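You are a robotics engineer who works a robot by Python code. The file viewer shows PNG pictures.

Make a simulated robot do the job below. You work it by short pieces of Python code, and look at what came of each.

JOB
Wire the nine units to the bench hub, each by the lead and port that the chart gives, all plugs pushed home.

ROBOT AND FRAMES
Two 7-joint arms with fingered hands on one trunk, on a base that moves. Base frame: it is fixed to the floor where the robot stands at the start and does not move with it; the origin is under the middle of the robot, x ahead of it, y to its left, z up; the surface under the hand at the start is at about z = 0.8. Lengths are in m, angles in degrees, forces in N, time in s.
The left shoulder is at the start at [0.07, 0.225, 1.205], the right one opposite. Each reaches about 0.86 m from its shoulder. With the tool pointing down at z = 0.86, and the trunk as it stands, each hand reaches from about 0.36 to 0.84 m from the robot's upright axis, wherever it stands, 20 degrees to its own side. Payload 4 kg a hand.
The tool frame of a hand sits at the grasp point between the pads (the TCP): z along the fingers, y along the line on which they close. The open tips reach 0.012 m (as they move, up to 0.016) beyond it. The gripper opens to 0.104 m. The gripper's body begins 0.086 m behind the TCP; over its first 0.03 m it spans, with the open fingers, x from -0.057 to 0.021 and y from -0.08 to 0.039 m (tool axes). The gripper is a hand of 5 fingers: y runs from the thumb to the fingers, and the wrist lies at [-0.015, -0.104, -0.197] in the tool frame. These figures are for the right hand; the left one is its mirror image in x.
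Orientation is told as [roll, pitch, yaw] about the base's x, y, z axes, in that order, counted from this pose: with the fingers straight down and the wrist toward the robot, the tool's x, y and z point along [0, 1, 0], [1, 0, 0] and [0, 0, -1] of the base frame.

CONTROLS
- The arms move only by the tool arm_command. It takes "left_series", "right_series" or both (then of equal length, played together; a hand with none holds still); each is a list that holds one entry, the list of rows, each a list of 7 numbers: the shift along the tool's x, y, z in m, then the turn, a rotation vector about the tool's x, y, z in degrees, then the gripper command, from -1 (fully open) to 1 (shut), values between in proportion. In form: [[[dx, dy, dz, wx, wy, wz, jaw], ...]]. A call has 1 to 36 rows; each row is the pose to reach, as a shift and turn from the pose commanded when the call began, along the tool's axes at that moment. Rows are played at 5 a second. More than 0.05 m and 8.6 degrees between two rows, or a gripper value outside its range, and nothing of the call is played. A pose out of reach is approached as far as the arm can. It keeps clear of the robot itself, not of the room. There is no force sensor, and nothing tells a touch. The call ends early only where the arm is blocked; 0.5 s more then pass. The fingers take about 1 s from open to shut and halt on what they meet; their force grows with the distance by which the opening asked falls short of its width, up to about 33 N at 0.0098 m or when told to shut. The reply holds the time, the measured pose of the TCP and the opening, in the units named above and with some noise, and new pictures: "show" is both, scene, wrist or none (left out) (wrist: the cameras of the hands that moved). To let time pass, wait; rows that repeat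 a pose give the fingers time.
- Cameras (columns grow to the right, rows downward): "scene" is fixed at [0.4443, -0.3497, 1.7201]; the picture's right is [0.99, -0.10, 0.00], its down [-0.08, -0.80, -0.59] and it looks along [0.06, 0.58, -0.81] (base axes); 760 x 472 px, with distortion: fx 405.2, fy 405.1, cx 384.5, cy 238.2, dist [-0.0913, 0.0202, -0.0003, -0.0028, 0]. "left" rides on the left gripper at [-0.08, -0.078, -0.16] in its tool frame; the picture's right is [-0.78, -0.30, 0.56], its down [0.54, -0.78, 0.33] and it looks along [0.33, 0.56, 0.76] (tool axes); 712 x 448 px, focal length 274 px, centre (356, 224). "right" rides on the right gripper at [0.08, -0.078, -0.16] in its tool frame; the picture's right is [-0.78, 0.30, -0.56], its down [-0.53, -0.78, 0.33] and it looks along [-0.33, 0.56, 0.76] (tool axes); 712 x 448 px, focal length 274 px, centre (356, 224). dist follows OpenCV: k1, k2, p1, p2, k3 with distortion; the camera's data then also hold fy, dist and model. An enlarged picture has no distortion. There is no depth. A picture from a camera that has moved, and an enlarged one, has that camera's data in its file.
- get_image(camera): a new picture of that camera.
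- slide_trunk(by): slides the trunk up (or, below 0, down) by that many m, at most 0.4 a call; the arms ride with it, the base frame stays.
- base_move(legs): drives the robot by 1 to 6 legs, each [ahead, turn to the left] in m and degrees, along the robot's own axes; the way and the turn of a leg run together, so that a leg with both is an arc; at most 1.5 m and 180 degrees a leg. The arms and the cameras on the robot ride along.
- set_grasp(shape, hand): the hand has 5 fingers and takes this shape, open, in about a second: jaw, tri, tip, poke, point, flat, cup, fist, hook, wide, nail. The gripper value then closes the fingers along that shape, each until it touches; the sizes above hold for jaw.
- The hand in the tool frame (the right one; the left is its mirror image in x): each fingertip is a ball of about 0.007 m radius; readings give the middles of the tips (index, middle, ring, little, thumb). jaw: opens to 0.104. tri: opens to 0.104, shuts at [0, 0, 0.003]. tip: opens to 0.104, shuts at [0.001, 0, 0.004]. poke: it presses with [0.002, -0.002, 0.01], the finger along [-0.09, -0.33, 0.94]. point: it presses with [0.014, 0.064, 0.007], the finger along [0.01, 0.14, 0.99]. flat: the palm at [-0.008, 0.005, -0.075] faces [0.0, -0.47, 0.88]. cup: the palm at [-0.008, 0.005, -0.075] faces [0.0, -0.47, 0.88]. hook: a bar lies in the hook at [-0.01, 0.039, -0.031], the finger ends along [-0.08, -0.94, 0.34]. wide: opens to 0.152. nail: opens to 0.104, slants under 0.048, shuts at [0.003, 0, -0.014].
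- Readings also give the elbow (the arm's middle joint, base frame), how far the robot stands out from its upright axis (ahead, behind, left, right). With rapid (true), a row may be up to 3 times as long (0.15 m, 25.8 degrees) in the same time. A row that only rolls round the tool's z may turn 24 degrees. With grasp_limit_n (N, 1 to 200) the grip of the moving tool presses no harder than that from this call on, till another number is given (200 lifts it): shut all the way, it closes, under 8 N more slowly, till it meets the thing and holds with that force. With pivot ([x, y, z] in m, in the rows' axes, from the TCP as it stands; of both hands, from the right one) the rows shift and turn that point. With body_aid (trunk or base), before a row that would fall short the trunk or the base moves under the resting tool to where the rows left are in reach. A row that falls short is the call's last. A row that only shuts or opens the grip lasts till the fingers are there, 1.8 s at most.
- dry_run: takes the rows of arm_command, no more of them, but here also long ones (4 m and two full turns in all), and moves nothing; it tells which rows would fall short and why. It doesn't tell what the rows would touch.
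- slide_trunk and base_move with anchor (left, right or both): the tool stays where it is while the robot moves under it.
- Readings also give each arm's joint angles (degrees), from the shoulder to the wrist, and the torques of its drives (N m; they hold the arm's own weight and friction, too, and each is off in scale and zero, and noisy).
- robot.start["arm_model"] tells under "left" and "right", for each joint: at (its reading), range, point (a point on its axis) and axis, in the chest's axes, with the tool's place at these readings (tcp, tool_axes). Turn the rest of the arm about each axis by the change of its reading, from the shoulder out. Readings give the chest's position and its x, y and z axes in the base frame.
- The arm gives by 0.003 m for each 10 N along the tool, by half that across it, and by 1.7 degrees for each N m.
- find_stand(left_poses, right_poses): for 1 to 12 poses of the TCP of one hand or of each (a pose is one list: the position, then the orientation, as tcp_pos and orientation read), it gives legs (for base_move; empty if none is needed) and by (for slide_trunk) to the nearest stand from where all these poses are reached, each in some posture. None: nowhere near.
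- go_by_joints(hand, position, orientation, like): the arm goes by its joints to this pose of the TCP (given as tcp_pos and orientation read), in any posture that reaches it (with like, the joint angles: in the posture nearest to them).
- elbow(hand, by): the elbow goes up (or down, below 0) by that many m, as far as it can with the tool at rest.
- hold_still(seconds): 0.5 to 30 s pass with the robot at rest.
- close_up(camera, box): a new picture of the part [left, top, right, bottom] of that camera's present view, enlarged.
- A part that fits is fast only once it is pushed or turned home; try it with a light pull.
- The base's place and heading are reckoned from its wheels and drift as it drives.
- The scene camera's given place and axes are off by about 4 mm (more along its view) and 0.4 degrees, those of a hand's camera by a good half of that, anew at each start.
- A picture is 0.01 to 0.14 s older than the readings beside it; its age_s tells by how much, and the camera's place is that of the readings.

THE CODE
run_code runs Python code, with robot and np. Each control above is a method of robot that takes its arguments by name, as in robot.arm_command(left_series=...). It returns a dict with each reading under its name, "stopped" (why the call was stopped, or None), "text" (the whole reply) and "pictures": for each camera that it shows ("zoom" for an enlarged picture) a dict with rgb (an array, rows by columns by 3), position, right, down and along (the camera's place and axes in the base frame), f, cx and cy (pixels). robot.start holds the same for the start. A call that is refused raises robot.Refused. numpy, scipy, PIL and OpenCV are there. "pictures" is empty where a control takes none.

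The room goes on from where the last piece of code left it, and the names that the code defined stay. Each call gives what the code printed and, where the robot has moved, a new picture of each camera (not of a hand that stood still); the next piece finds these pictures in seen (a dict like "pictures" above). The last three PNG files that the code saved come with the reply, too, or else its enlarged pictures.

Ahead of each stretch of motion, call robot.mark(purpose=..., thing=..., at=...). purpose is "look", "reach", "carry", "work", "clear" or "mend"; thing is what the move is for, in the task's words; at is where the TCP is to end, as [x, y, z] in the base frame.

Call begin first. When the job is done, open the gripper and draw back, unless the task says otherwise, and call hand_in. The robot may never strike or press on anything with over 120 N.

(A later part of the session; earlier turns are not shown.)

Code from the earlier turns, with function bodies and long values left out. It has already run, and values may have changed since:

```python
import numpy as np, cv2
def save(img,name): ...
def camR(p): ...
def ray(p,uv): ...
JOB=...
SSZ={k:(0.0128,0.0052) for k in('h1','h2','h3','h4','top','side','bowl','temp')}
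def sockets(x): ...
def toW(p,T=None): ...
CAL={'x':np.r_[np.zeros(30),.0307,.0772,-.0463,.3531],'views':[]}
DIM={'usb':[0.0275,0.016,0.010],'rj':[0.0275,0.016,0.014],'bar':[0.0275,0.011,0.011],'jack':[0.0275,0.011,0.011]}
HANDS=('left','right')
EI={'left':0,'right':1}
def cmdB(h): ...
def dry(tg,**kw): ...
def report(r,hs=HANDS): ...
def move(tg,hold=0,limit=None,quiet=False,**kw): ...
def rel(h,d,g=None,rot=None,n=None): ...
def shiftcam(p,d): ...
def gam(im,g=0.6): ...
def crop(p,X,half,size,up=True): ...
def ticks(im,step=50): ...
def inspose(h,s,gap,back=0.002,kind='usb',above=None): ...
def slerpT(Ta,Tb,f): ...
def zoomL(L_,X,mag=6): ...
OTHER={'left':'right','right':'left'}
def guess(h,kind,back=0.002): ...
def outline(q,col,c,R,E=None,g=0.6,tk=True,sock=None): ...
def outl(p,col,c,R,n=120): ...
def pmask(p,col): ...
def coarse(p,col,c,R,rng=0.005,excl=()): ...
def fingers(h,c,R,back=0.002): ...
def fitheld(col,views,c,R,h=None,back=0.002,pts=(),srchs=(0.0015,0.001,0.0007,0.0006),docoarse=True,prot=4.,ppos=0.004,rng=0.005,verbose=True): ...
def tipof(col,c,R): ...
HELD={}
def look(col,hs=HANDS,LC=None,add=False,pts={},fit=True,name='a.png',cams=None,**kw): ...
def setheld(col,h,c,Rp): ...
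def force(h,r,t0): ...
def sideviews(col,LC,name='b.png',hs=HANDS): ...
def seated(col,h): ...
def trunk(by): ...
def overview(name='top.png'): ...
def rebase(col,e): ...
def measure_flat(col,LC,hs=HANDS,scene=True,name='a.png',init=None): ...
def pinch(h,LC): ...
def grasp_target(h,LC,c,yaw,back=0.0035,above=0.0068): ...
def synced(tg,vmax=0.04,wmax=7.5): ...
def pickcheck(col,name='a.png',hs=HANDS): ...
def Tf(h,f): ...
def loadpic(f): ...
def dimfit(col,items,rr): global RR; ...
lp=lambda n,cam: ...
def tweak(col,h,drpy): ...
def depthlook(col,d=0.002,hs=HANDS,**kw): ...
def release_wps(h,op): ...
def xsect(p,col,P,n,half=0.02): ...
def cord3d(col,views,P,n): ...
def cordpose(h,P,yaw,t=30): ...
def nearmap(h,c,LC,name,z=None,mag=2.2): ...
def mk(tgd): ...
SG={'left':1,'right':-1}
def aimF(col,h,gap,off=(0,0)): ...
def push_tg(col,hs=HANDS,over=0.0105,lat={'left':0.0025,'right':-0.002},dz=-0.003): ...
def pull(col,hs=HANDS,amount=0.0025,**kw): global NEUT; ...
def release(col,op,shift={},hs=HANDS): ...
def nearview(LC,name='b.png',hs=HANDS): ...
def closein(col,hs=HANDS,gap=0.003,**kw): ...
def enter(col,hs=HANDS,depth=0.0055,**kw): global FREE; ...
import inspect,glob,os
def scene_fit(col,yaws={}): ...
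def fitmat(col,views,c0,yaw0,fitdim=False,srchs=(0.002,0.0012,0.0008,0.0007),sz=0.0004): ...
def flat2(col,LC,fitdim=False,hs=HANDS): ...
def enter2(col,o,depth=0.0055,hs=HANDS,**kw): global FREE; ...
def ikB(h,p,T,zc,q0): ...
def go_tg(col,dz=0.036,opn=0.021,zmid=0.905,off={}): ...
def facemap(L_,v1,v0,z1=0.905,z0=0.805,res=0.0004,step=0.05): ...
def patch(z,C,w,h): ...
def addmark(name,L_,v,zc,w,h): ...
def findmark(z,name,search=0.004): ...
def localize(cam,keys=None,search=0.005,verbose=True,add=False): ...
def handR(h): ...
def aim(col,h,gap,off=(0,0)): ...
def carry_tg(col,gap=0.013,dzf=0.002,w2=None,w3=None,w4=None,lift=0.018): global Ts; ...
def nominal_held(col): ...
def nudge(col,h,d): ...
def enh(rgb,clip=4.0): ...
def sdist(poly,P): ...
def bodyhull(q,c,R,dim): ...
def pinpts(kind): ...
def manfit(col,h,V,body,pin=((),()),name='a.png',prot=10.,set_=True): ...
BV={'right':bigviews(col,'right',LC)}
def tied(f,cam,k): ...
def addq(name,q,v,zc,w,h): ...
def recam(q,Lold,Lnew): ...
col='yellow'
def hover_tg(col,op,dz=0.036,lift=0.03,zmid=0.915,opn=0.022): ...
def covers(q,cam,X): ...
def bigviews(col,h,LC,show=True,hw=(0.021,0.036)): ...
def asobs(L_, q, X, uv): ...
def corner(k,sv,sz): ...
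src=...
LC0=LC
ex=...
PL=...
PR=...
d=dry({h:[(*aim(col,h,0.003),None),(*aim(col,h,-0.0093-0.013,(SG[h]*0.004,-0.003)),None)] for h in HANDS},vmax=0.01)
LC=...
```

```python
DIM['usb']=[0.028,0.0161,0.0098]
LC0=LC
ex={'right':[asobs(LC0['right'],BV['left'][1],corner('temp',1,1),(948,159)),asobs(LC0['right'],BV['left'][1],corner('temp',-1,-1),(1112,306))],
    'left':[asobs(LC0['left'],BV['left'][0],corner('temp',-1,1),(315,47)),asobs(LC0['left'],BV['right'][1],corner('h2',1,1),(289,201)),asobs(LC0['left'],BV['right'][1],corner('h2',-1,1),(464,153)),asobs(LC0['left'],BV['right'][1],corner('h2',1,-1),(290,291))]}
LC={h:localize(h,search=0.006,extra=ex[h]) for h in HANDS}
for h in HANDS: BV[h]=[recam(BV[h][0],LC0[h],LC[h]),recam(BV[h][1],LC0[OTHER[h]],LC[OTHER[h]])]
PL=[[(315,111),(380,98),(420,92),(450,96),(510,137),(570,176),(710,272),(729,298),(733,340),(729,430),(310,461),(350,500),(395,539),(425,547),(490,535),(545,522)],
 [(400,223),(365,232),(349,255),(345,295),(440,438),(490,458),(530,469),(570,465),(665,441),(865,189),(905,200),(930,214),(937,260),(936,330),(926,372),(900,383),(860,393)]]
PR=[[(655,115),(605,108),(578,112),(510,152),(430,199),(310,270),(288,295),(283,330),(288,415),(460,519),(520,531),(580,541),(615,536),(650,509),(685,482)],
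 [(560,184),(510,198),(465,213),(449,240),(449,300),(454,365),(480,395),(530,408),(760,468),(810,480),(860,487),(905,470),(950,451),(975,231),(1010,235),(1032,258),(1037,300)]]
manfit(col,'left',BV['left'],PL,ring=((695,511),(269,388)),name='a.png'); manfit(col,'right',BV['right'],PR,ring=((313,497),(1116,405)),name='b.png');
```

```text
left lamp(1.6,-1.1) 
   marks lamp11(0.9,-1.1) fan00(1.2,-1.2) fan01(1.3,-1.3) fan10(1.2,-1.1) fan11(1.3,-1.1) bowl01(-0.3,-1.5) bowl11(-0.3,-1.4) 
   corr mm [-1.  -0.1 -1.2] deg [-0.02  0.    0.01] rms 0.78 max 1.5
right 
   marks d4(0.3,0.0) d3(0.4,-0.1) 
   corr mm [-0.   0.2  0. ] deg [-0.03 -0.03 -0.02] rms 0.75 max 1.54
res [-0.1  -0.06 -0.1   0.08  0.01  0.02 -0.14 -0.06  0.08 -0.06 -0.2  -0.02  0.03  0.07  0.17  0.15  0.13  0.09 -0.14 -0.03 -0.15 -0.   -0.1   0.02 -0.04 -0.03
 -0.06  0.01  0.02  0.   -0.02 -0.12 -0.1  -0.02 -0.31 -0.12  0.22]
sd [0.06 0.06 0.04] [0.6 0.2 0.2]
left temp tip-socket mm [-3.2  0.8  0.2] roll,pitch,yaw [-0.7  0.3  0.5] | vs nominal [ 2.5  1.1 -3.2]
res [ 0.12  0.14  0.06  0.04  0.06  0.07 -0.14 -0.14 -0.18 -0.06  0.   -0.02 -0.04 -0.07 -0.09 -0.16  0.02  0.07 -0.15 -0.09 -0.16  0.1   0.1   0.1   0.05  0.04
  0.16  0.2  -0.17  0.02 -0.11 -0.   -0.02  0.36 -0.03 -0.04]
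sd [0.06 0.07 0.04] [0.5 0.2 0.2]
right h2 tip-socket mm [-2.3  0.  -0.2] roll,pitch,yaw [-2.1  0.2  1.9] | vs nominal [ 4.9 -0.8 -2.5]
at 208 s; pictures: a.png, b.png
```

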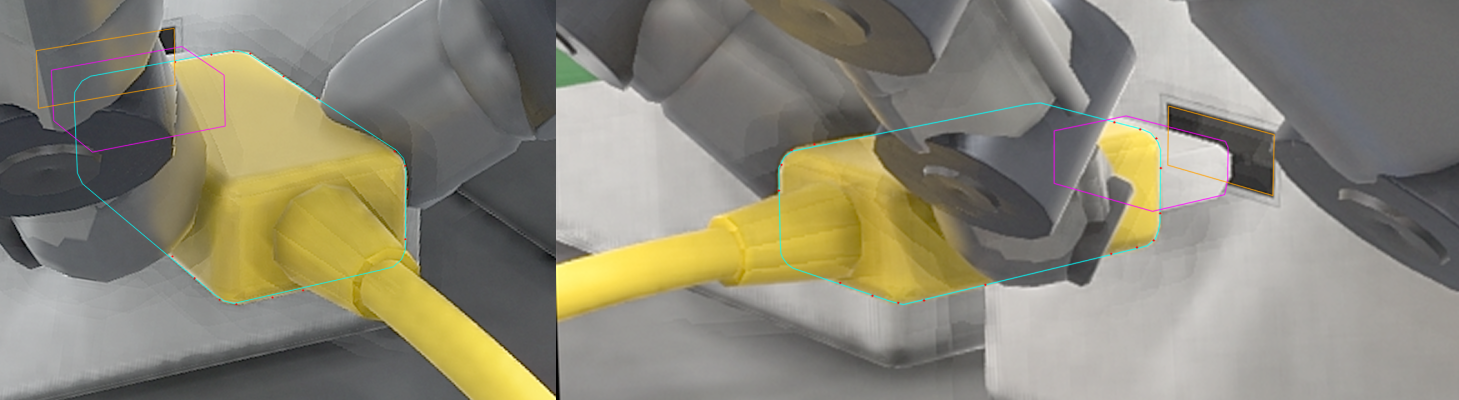

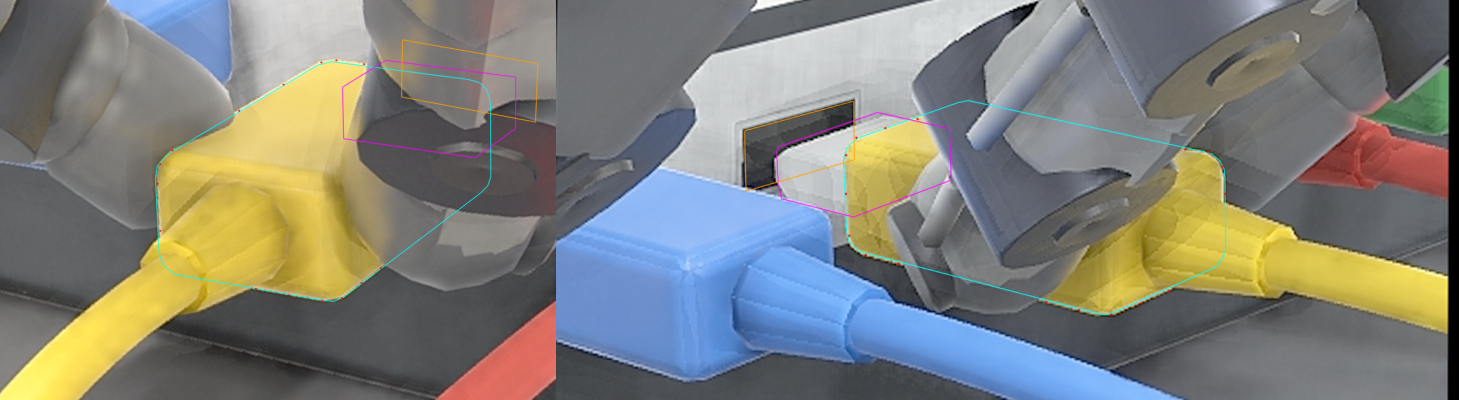

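```python
tweak(col,'right',[0.8,0,-1.0])   # leave part of the small skew, it leans the right way under load
ct,Rt=HELD[col,'right']; p,T=cmdB('right'); print('tip kept at',((tipof(col,p+T@ct,T@Rt)-sockets(CAL['x'])['h2'])*1e3).round(1))
FREE={h:HELD[col,h] for h in HANDS}
o={'left':(0.0001,-0.0001),'right':(-0.0005,0.0)}
r=move({h:[(*aimF(col,h,0.0012,o[h]),None,1.3),(*aimF(col,h,-0.0058,o[h]),None)] for h in HANDS},vmax=0.0025,hold=1)
LC=depthlook(col,0.0065,fit=False)
```

```text
tip kept at [-2.3 -0.4 -0.2]
left at [0.809  0.3555 0.8428] err mm [-2.8  1.1 -0.8] deg [-0.17  0.33  0.15] open 0.0135 idx [-0.0018  0.0106  0.002 ] thb [ 0.0002 -0.0138  0.002 ] q [  39   42  -49   70  100  -40 -111]
right at [0.8063 0.2482 0.8429] err mm [-3.1  1.  -0.1] deg [-0.12  0.02  0.34] open 0.0085 idx [0.0006 0.011  0.0042] thb [ 0.001  -0.0127  0.0031] q [ 54  -2 -75  51  56 -25 -59]
t 210.1 chest z 1.2562 stopped None
left lamp(-0.8,0.7) 
   marks lamp11(-1.3,0.7) fan00(-1.0,0.6) fan01(-1.0,0.7) fan10(-1.1,0.7) fan11(-1.0,0.7) bowl01(-1.3,0.4) bowl11(-1.3,0.4) 
   corr mm [ 0.5  0.8 -0.8] deg [-0.01  0.06 -0.  ] rms 0.27 max 0.64
right 
   marks d4(0.5,-0.2) d3(0.5,-0.3) 
   corr mm [ 0.   0.3 -0.3] deg [-0.04  0.02  0.02] rms 0.41 max 0.6
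at 210 s; pictures: scene, right, left, a.png
```

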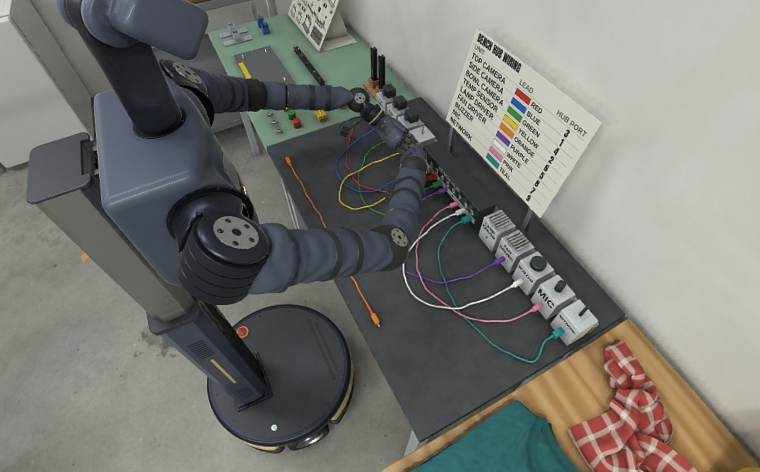

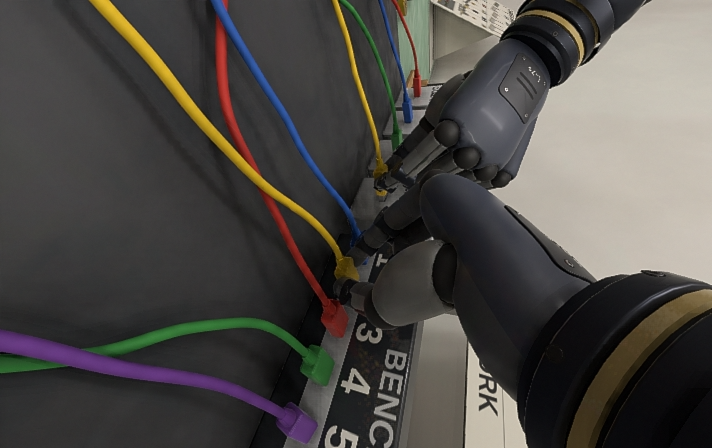

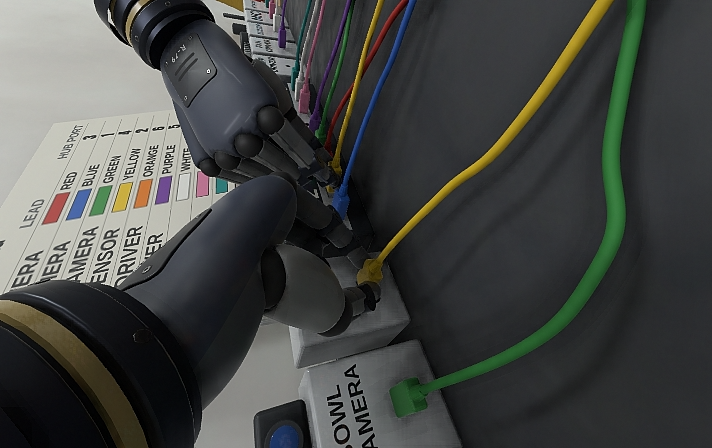

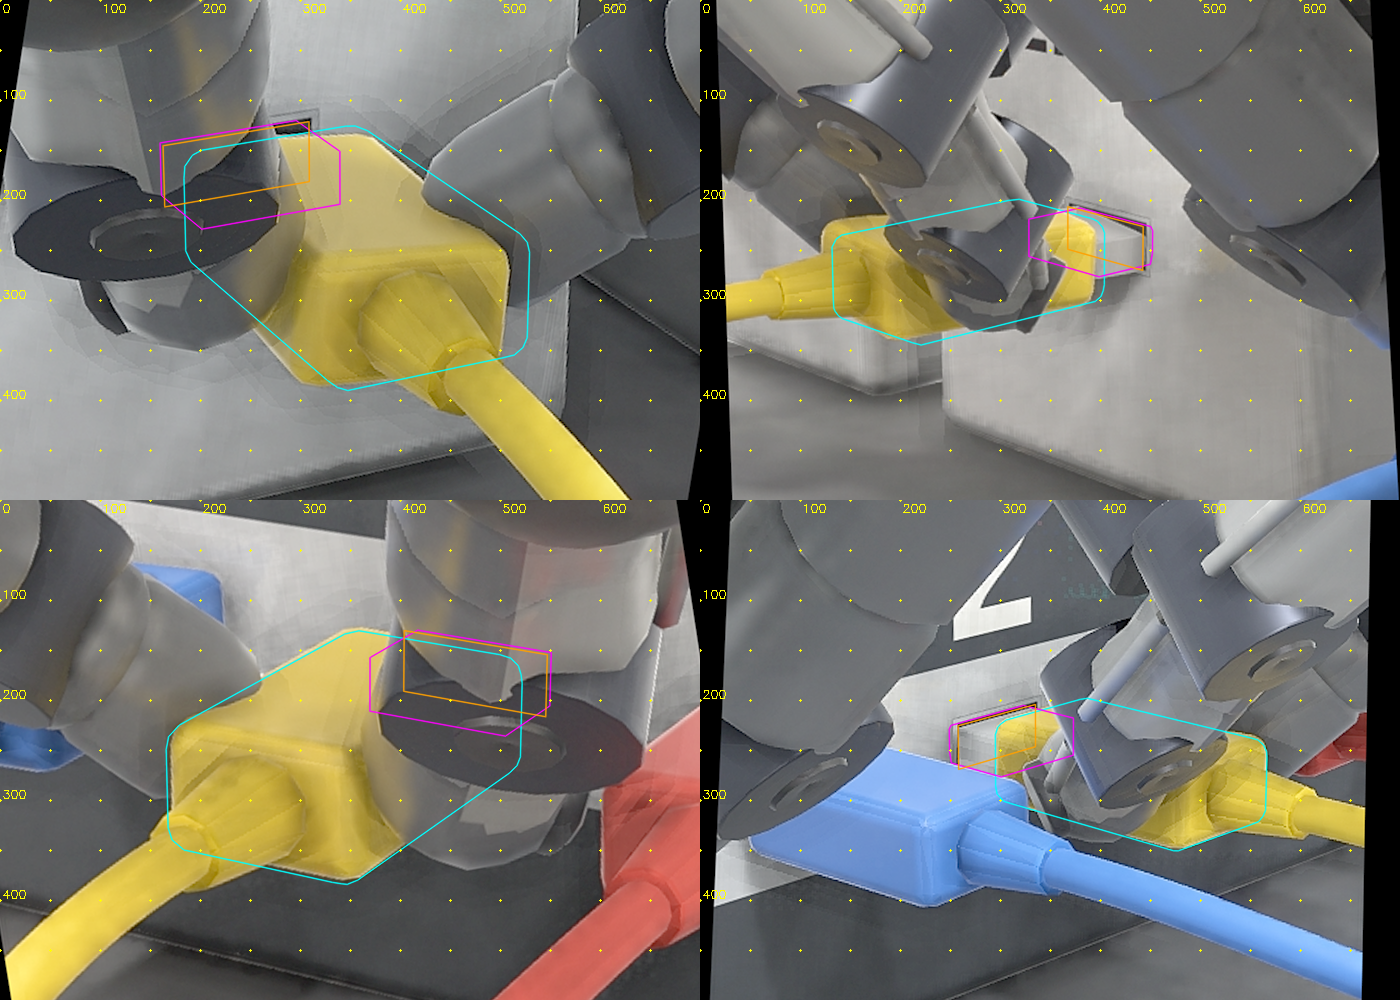

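```python
BV['left']=bigviews(col,'left',LC)
```

```text
at 210 s; pictures: big0.png, big1.png
```

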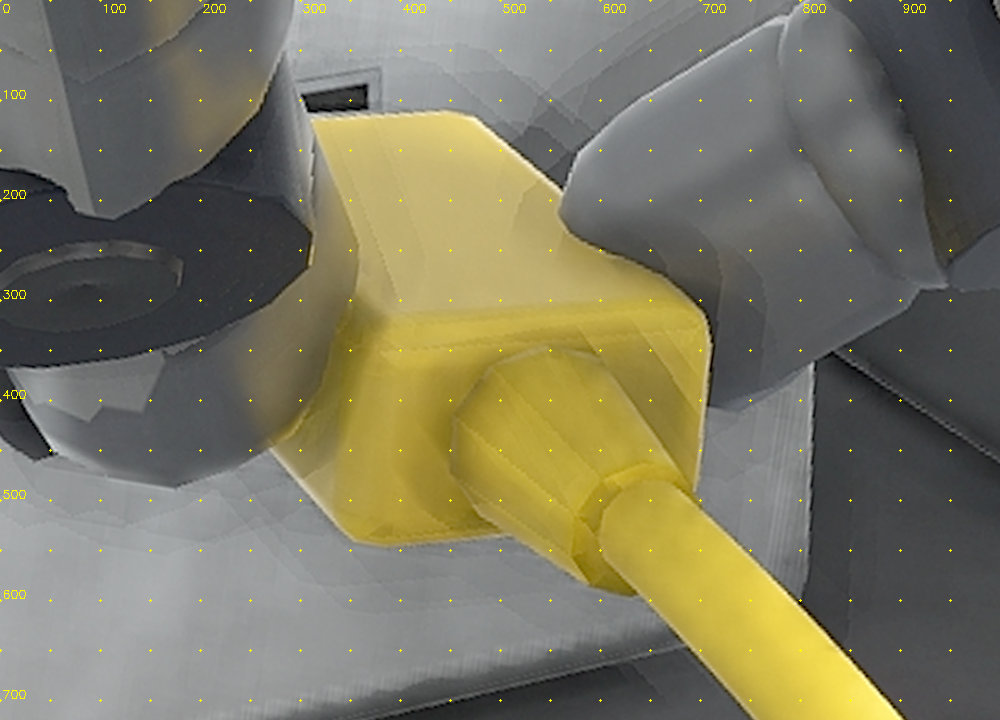

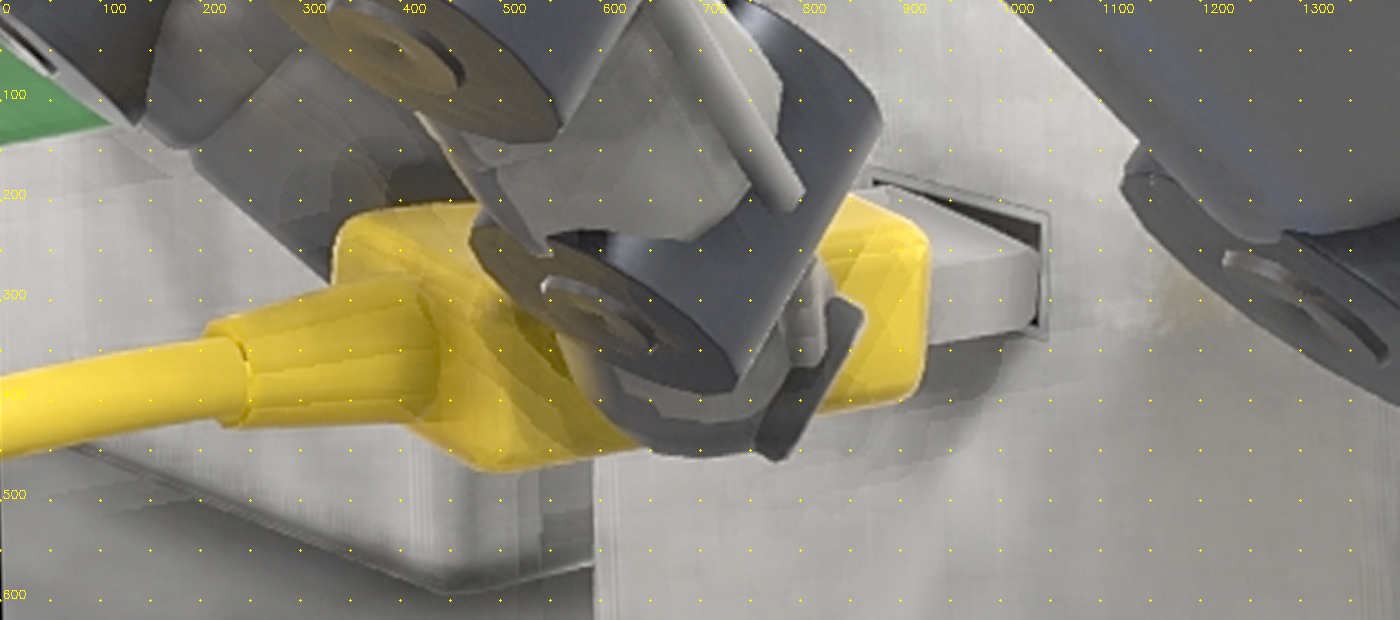

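```python
LC0=LC
ex={'right':[asobs(LC0['right'],BV['left'][1],corner('temp',-1,1),(1040,223)),asobs(LC0['right'],BV['left'][1],corner('temp',-1,-1),(1038,326))],
    'left':[asobs(LC0['left'],BV['left'][0],corner('temp',-1,1),(368,83))]}
LC={h:localize(h,search=0.006,extra=ex[h],verbose=False) for h in HANDS}
h='left'; BV[h]=[recam(BV[h][0],LC0[h],LC[h]),recam(BV[h][1],LC0[OTHER[h]],LC[OTHER[h]])]
PL=[[(320,120),(390,114),(440,111),(475,117),(520,155),(555,184),(690,298),(708,322),(710,355),(697,470),(278,453),(315,499),(350,537),(385,546),(450,540),(505,534)],
 [(460,202),(400,206),(360,212),(338,232),(332,275),(410,427),(450,456),(485,471),(530,469),(630,451),(855,195),(895,213),(922,232),(930,265),(927,340),(917,390),(890,403),(830,413)]]
manfit(col,'left',BV['left'],PL,ring=((636,528),(228,374)),name='a.png');
```

```text
res [-0.07  0.04  0.06  0.04  0.    0.01 -0.01 -0.09 -0.09 -0.19 -0.21 -0.08 -0.05  0.04  0.02 -0.03 -0.22  0.02  0.04 -0.06 -0.02 -0.11  0.13 -0.05  0.05  0.06
  0.    0.04 -0.13 -0.17 -0.03  0.04  0.03 -0.02 -0.03  0.01  0.02 -0.  ]
sd [0.05 0.06 0.03] [0.5 0.1 0.2]
left temp tip-socket mm [ 1.9 -0.8  0. ] roll,pitch,yaw [ 4.7  0.7 -5.6] | vs nominal [-1.2  2.5 -2.8]
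at 210 s; pictures: a.png
```

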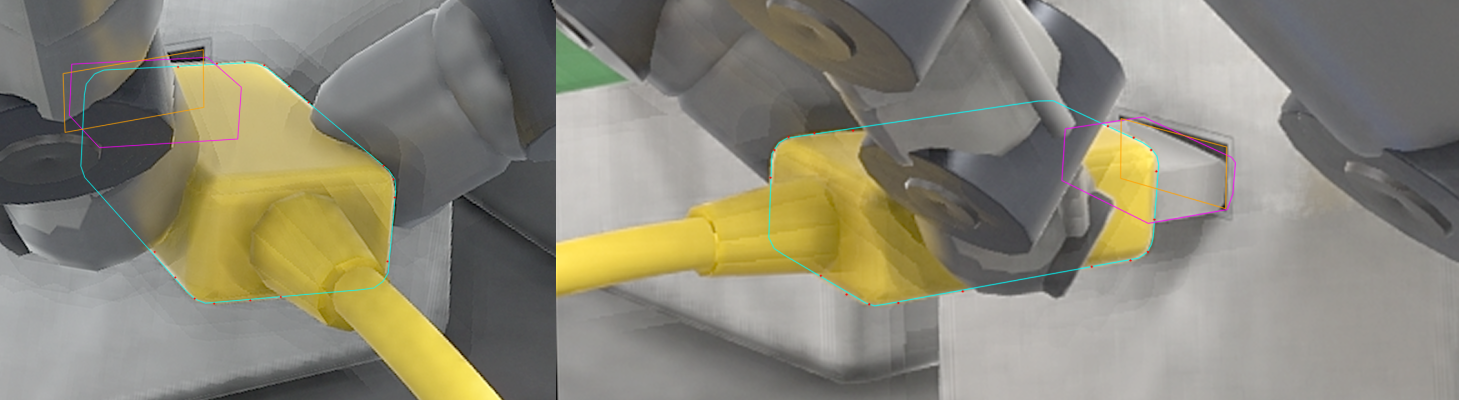

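```python
tg={'left':[rel('left',[0.0012,-0.0020,0.0],rot=[-2.0,0,1.5],n=2),rel('left',[0.0085,-0.0016,-0.0013],rot=[-2.5,0,2.0])],
    'right':[rel('right',[0.0015,-0.0003,-0.0004],n=2),rel('right',[0.0085,-0.0018,-0.002])]}
r=move(synced(tg,0.0025),vmax=0.0025,hold=1)
LC=depthlook(col,0.002,fit=False)
```

```text
left at [0.8125 0.3536 0.8429] err mm [-7.9  0.8  0.5] deg [-0.19  0.34  0.04] open 0.0139 idx [-0.0011  0.0108  0.0029] thb [-0.0018 -0.014   0.0021] q [  39   42  -49   68  103  -39 -112]
right at [0.8123 0.249  0.8433] err mm [-5.6  3.7  2.3] deg [0.07 0.13 0.14] open 0.0078 idx [0.0008 0.012  0.0039] thb [ 0.0022 -0.013   0.0028] q [ 58  -2 -84  49  63 -21 -57]
t 211.9 chest z 1.2554 stopped None
left h6(3.1,1.2) lamp(5.0,1.0) 
   marks lamp00(4.3,0.6) lamp01(4.5,0.6) lamp10(4.3,0.8) lamp11(4.5,0.8) fan00(5.3,0.7) fan01(5.4,0.7) fan10(5.2,0.8) fan11(5.5,0.9) bowl01(0.1,-0.1) bowl11(0.1,0.0) 
   corr mm [-0.2 -0.7 -1.2] deg [0.05 0.1  0.03] rms 0.62 max 2.51
right 
   marks d4(-0.3,-0.3) d3(-0.4,-0.6) 
   corr mm [ 0.3 -0.2 -0.1] deg [0.02 0.06 0.01] rms 0.51 max 0.79
at 212 s; pictures: scene, right, left, a.png
```

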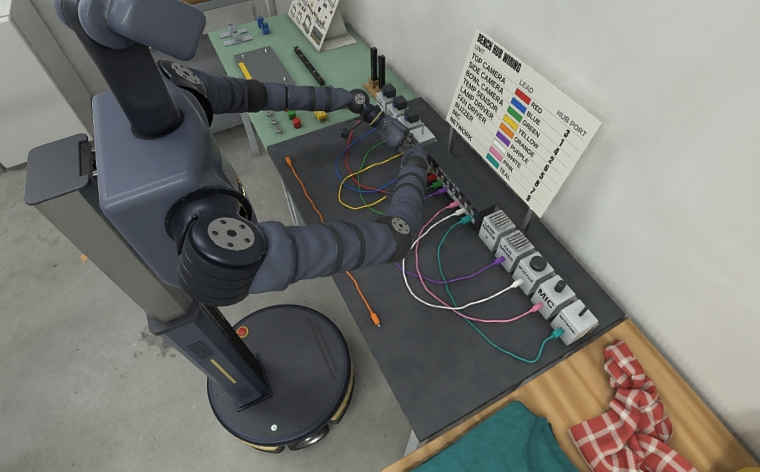

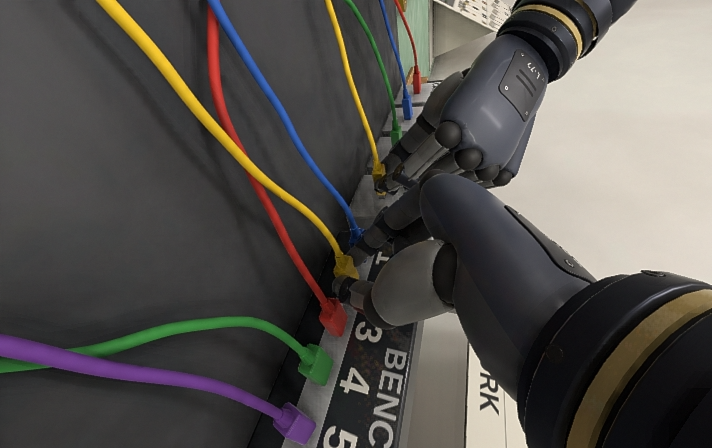

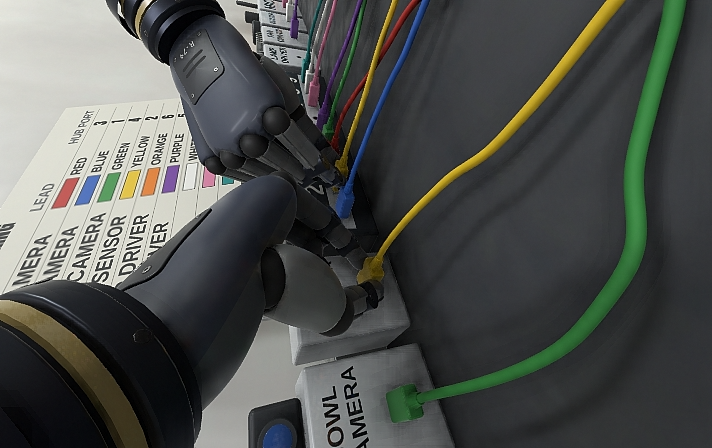

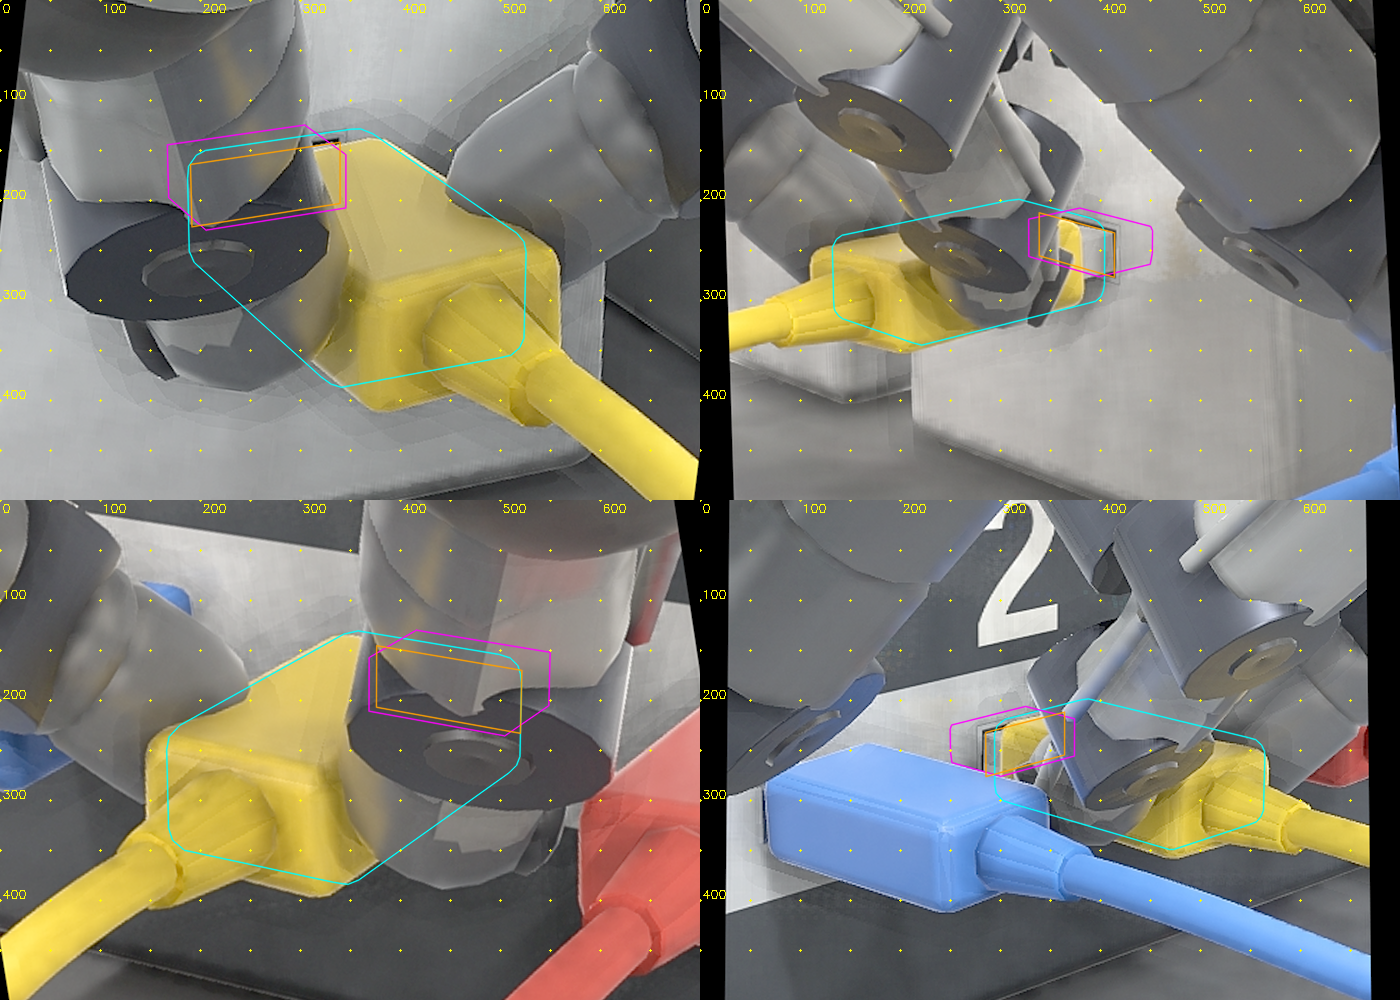

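```python
tg={'left':[rel('left',[0.001,0.0018,0.0002],n=1),rel('left',[0.0068,0.0034,-0.0004])],
    'right':[rel('right',[0.001,-0.0014,0.0002],n=1),rel('right',[0.0058,-0.0028,-0.0004])]}
r=move(synced(tg,0.0025),vmax=0.0025,hold=1)
LC=depthlook(col,0.0,fit=False); sideviews(col,LC)
```

```text
left at [0.818  0.3541 0.8422] err mm [-9.1 -2.1  0.3] deg [-0.38  0.34 -0.27] open 0.014 idx [-0.0011  0.01    0.0024] thb [-0.0021 -0.0128  0.0025] q [  40   41  -48   66  103  -40 -114]
right at [0.8146 0.2469 0.8428] err mm [-9.1  4.4  2.2] deg [0.07 0.23 0.25] open 0.0074 idx [0.0004 0.0122 0.0055] thb [ 0.0009 -0.0119  0.003 ] q [ 59  -3 -84  47  67 -20 -60]
t 213.0 chest z 1.2554 stopped None
left h6(-0.1,-0.9) lamp(-0.6,-1.4) 
   marks lamp00(-1.0,-1.4) lamp01(-1.1,-1.4) lamp10(-1.0,-1.3) lamp11(-1.2,-1.3) fan00(-1.3,-1.4) fan01(-1.5,-1.3) fan10(-1.4,-1.4) fan11(-1.5,-1.4) d2(0.1,-1.6) bowl01(-0.2,-1.5) bowl11(-0.2,-1.5) 
   corr mm [-1.3 -0.3 -0.8] deg [-0.09 -0.    0.01] rms 0.67 max 2.86
right 
   marks d4(-0.6,0.7) d3(-0.8,0.5) 
   corr mm [-0.3 -0.5  0.2] deg [ 0.06 -0.    0.04] rms 0.5 max 0.72
at 213 s; pictures: scene, right, left, a.png, b.png
```

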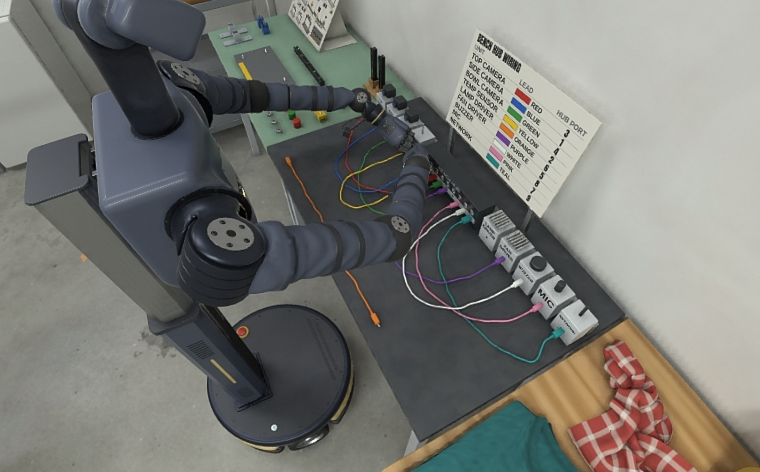

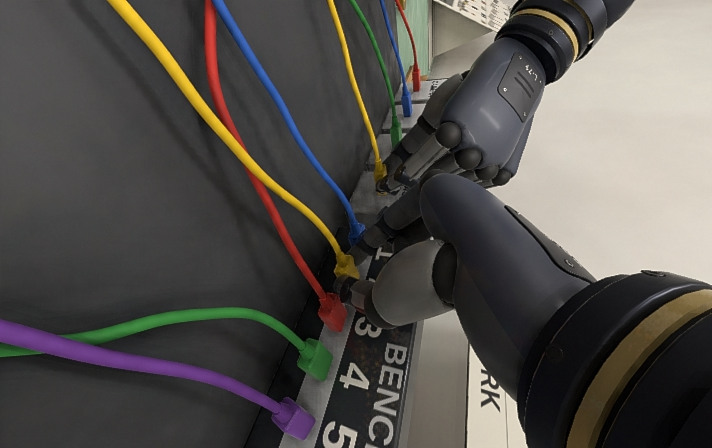

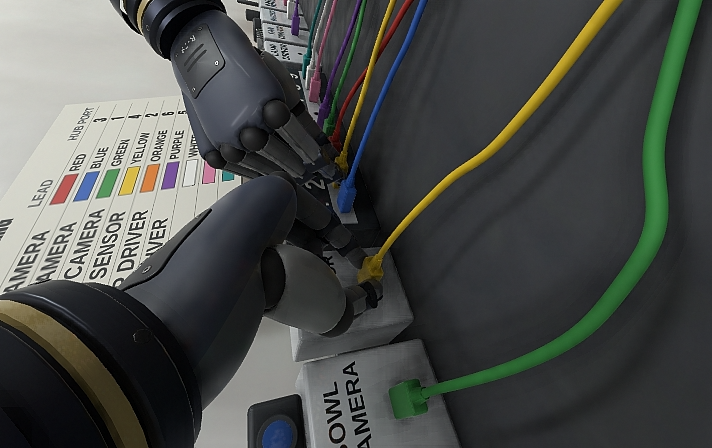

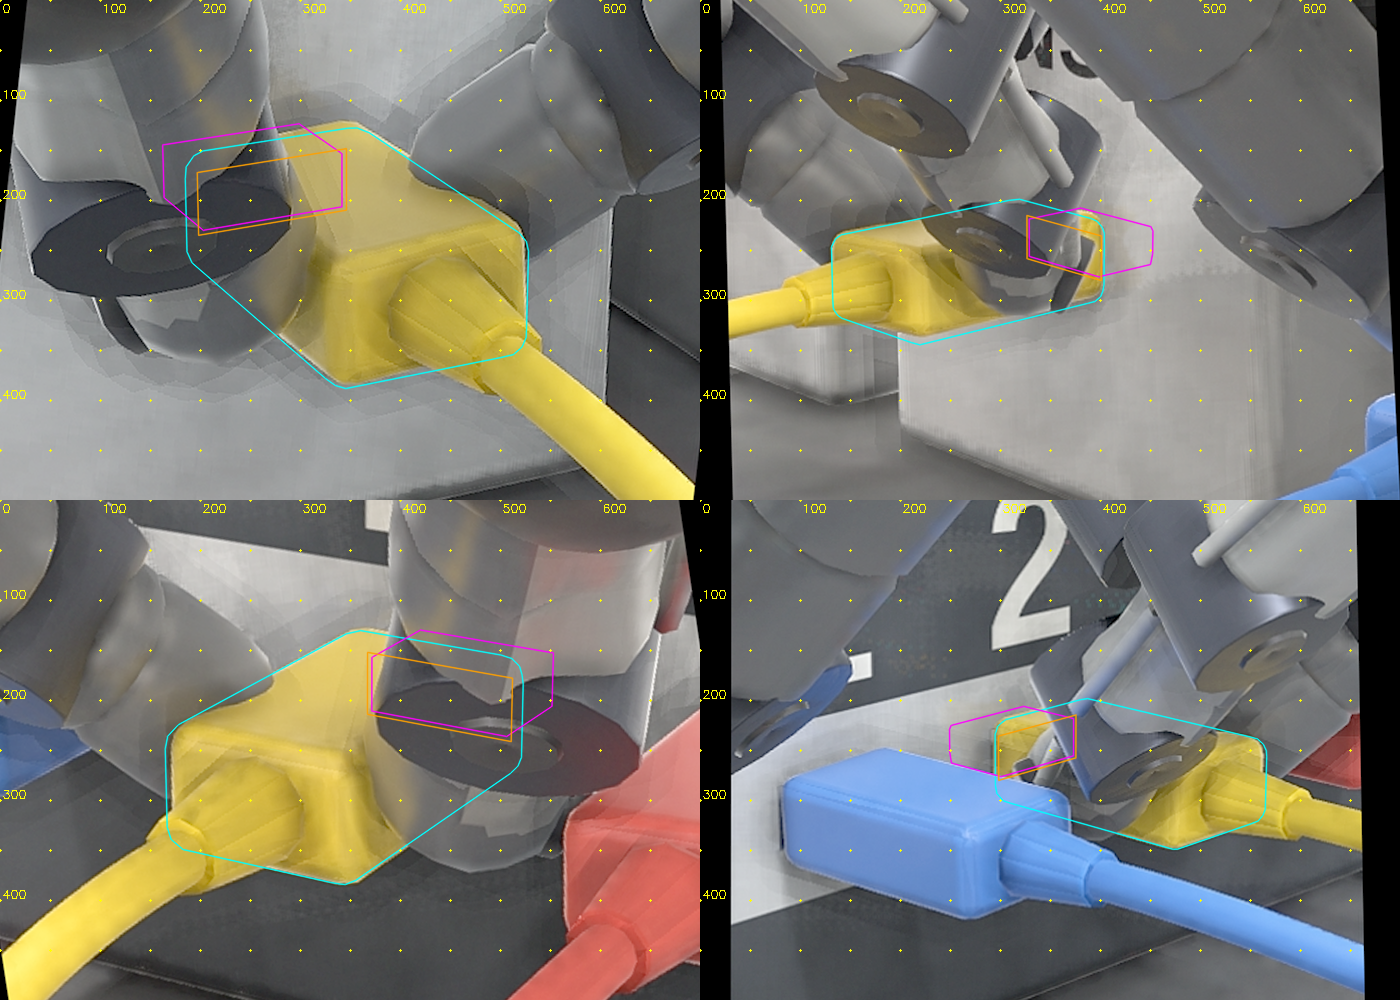

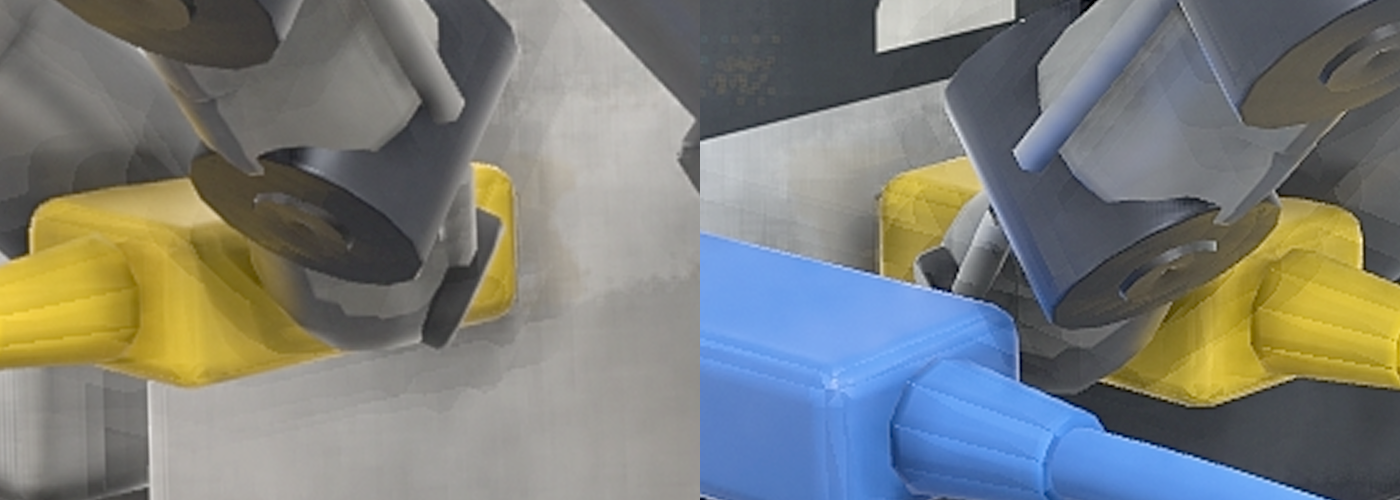

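```python
LC=pull(col,fit=False,amount=0.0025)
ims=[]
for h in HANDS:
    C=sockets(CAL['x'])[JOB[col][EI[h]]]+[0,-SG[h]*0.007,0]; q=crop(zoomL(LC[OTHER[h]],C,6),C,0.012,(700,500)); ims.append(gam(q['rgb'],0.7))
save(np.hstack(ims),'c.png')
```

```text
left at [0.8139 0.3534 0.8424] err mm [ 0.4 -0.7 -1.4] deg [-0.28  0.14  0.15] open 0.0126 idx [-0.0011  0.01    0.0024] thb [ 0.0008 -0.0124  0.0023] q [  38   42  -48   69  102  -38 -112]
right at [0.8127 0.2469 0.8438] err mm [ 2.3 -0.5  0.4] deg [-0.02  0.03 -0.16] open 0.0069 idx [0.0004 0.0122 0.0055] thb [-0.0015 -0.0126  0.0025] q [ 58  -1 -84  50  59 -21 -53]
t 215.0 chest z 1.2549 stopped None
left h6(-3.3,-0.2) lamp(-5.1,-0.7) 
   marks lamp00(-5.6,-0.4) lamp01(-5.9,-0.3) lamp10(-5.6,-0.4) d2(-2.0,-1.0) bowl01(-0.4,-0.8) bowl11(-0.5,-0.9) 
   corr mm [-0.8  0.7  0.8] deg [-0.12  0.03  0.04] rms 0.99 max 3.36
right 
   marks d4(-0.1,-0.4) d3(0.0,-0.7) 
   corr mm [0.3 0.1 0.1] deg [-0.01  0.07  0.02] rms 0.6 max 0.8
at 215 s; pictures: scene, left, a.png, b.png, c.png
```

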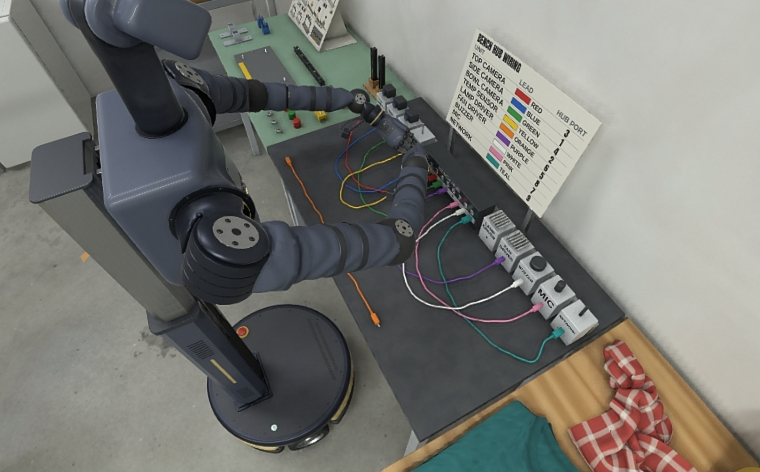

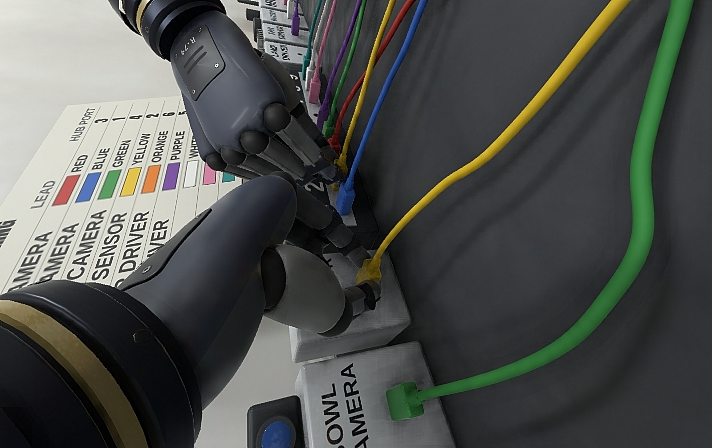

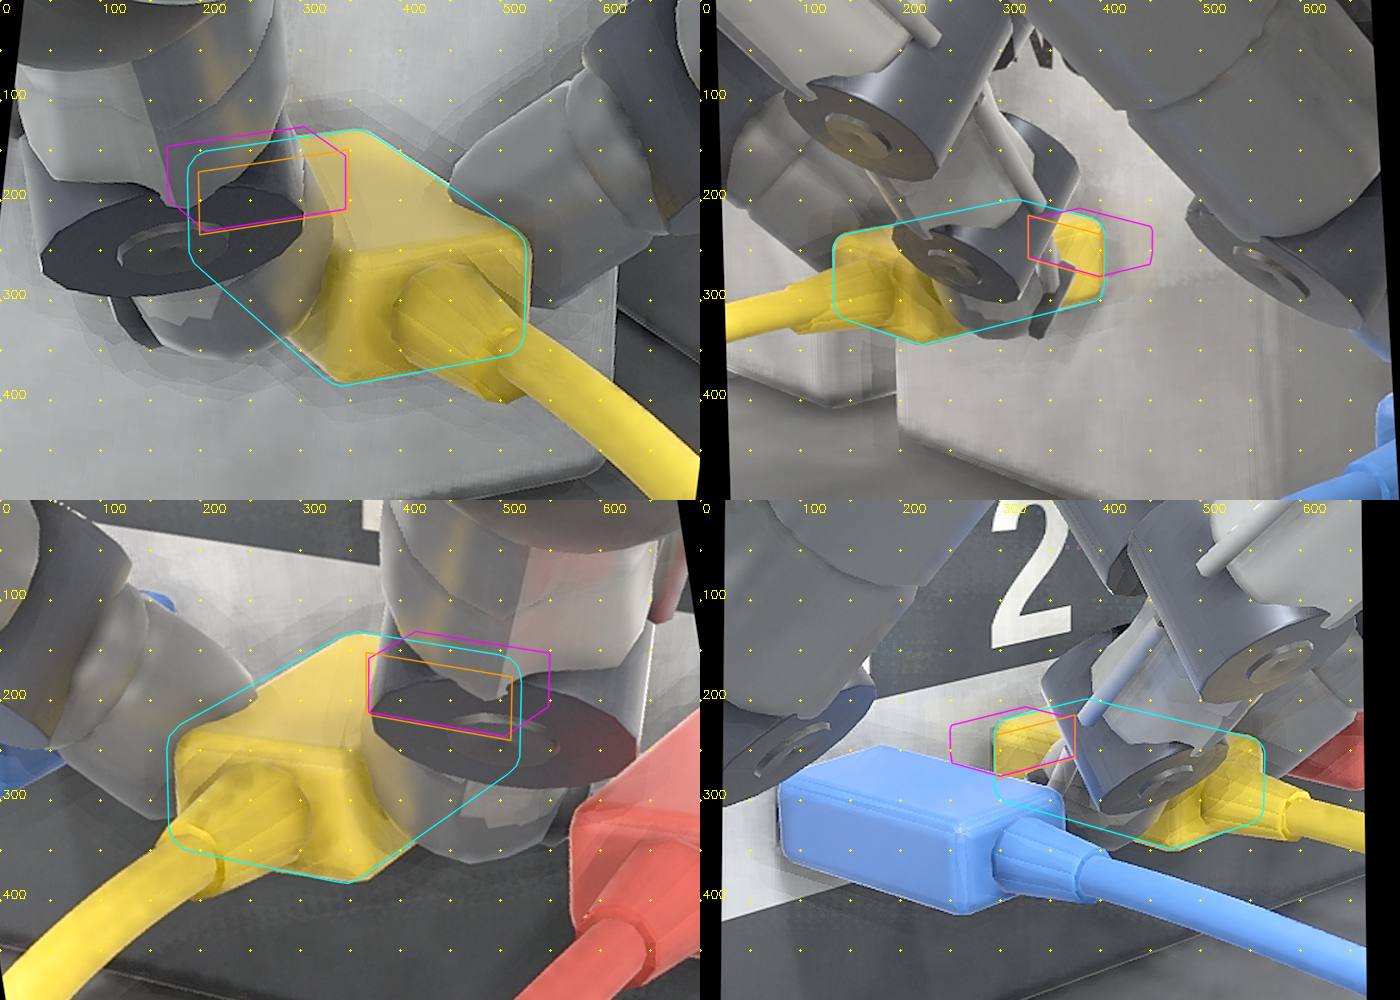

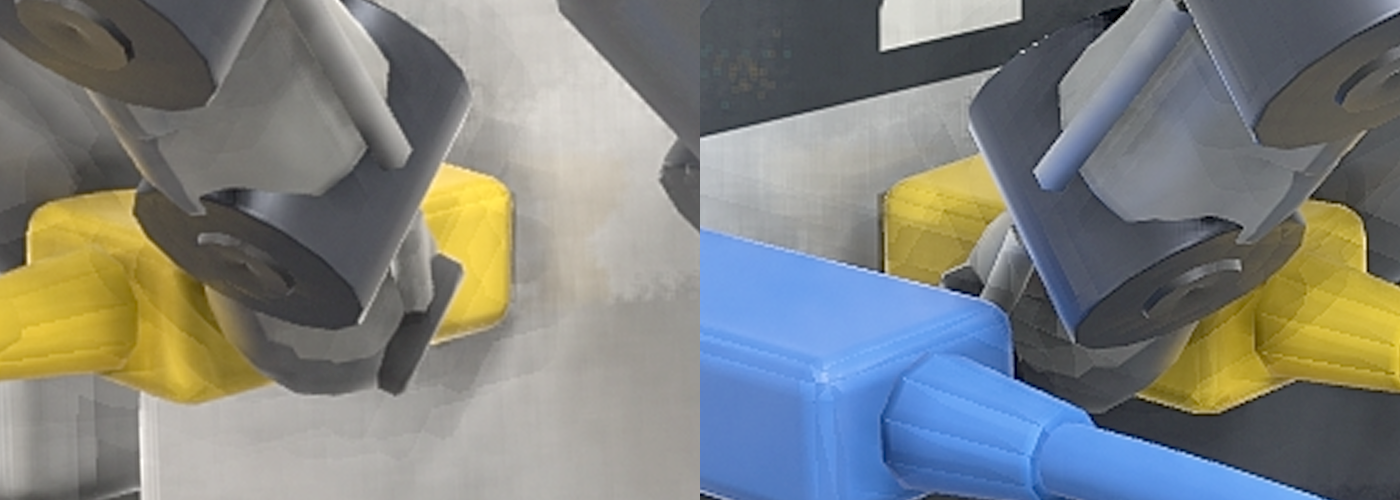

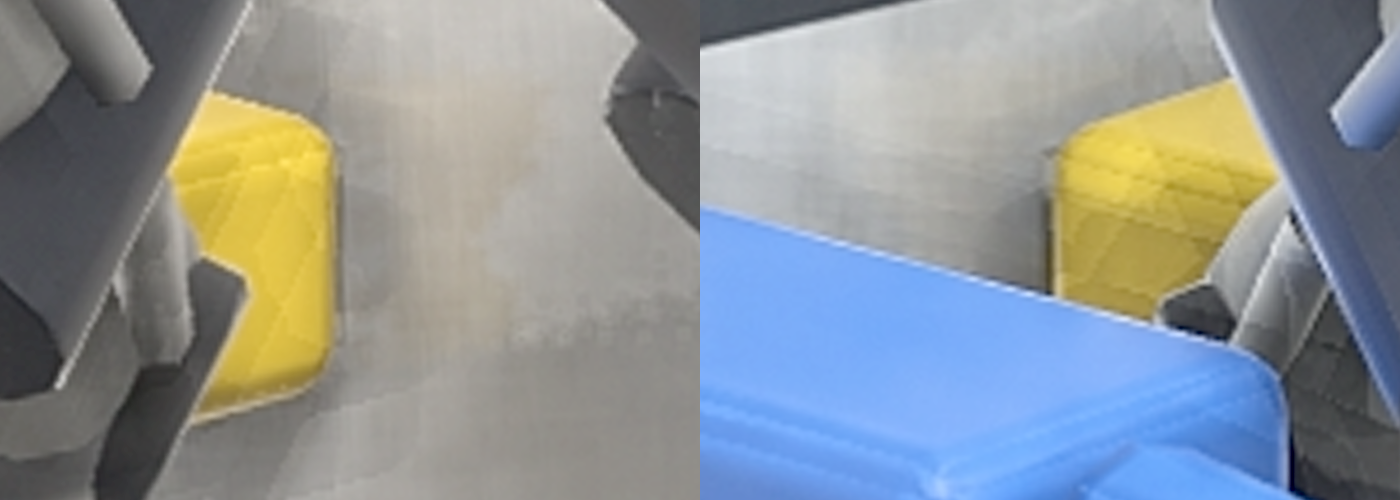

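```python
r=release(col,{'left':0.024,'right':0.020},shift={'left':0.0005,'right':0.0}); report(r); overview()
LC={h:localize(h,verbose=False) for h in HANDS}; nearview(LC)
```

```text
left at [0.8172 0.355  0.8421] err mm [ 0.7  0.3 -1.1] deg [-0.18  0.04  0.15] open 0.0233 idx [-0.0017  0.0158  0.0042] thb [-0.001  -0.0189  0.0026] q [  39   42  -48   68  102  -39 -112]
right at [0.815  0.248  0.8434] err mm [1.5 0.6 0.5] deg [-0.11 -0.08  0.04] open 0.0181 idx [0.001  0.015  0.0034] thb [ 0.0011 -0.0154  0.0013] q [ 58  -2 -84  50  61 -21 -55]
t 216.1 chest z 1.2548 stopped None
at 216 s; pictures: scene, right, left, top.png, b.png
```

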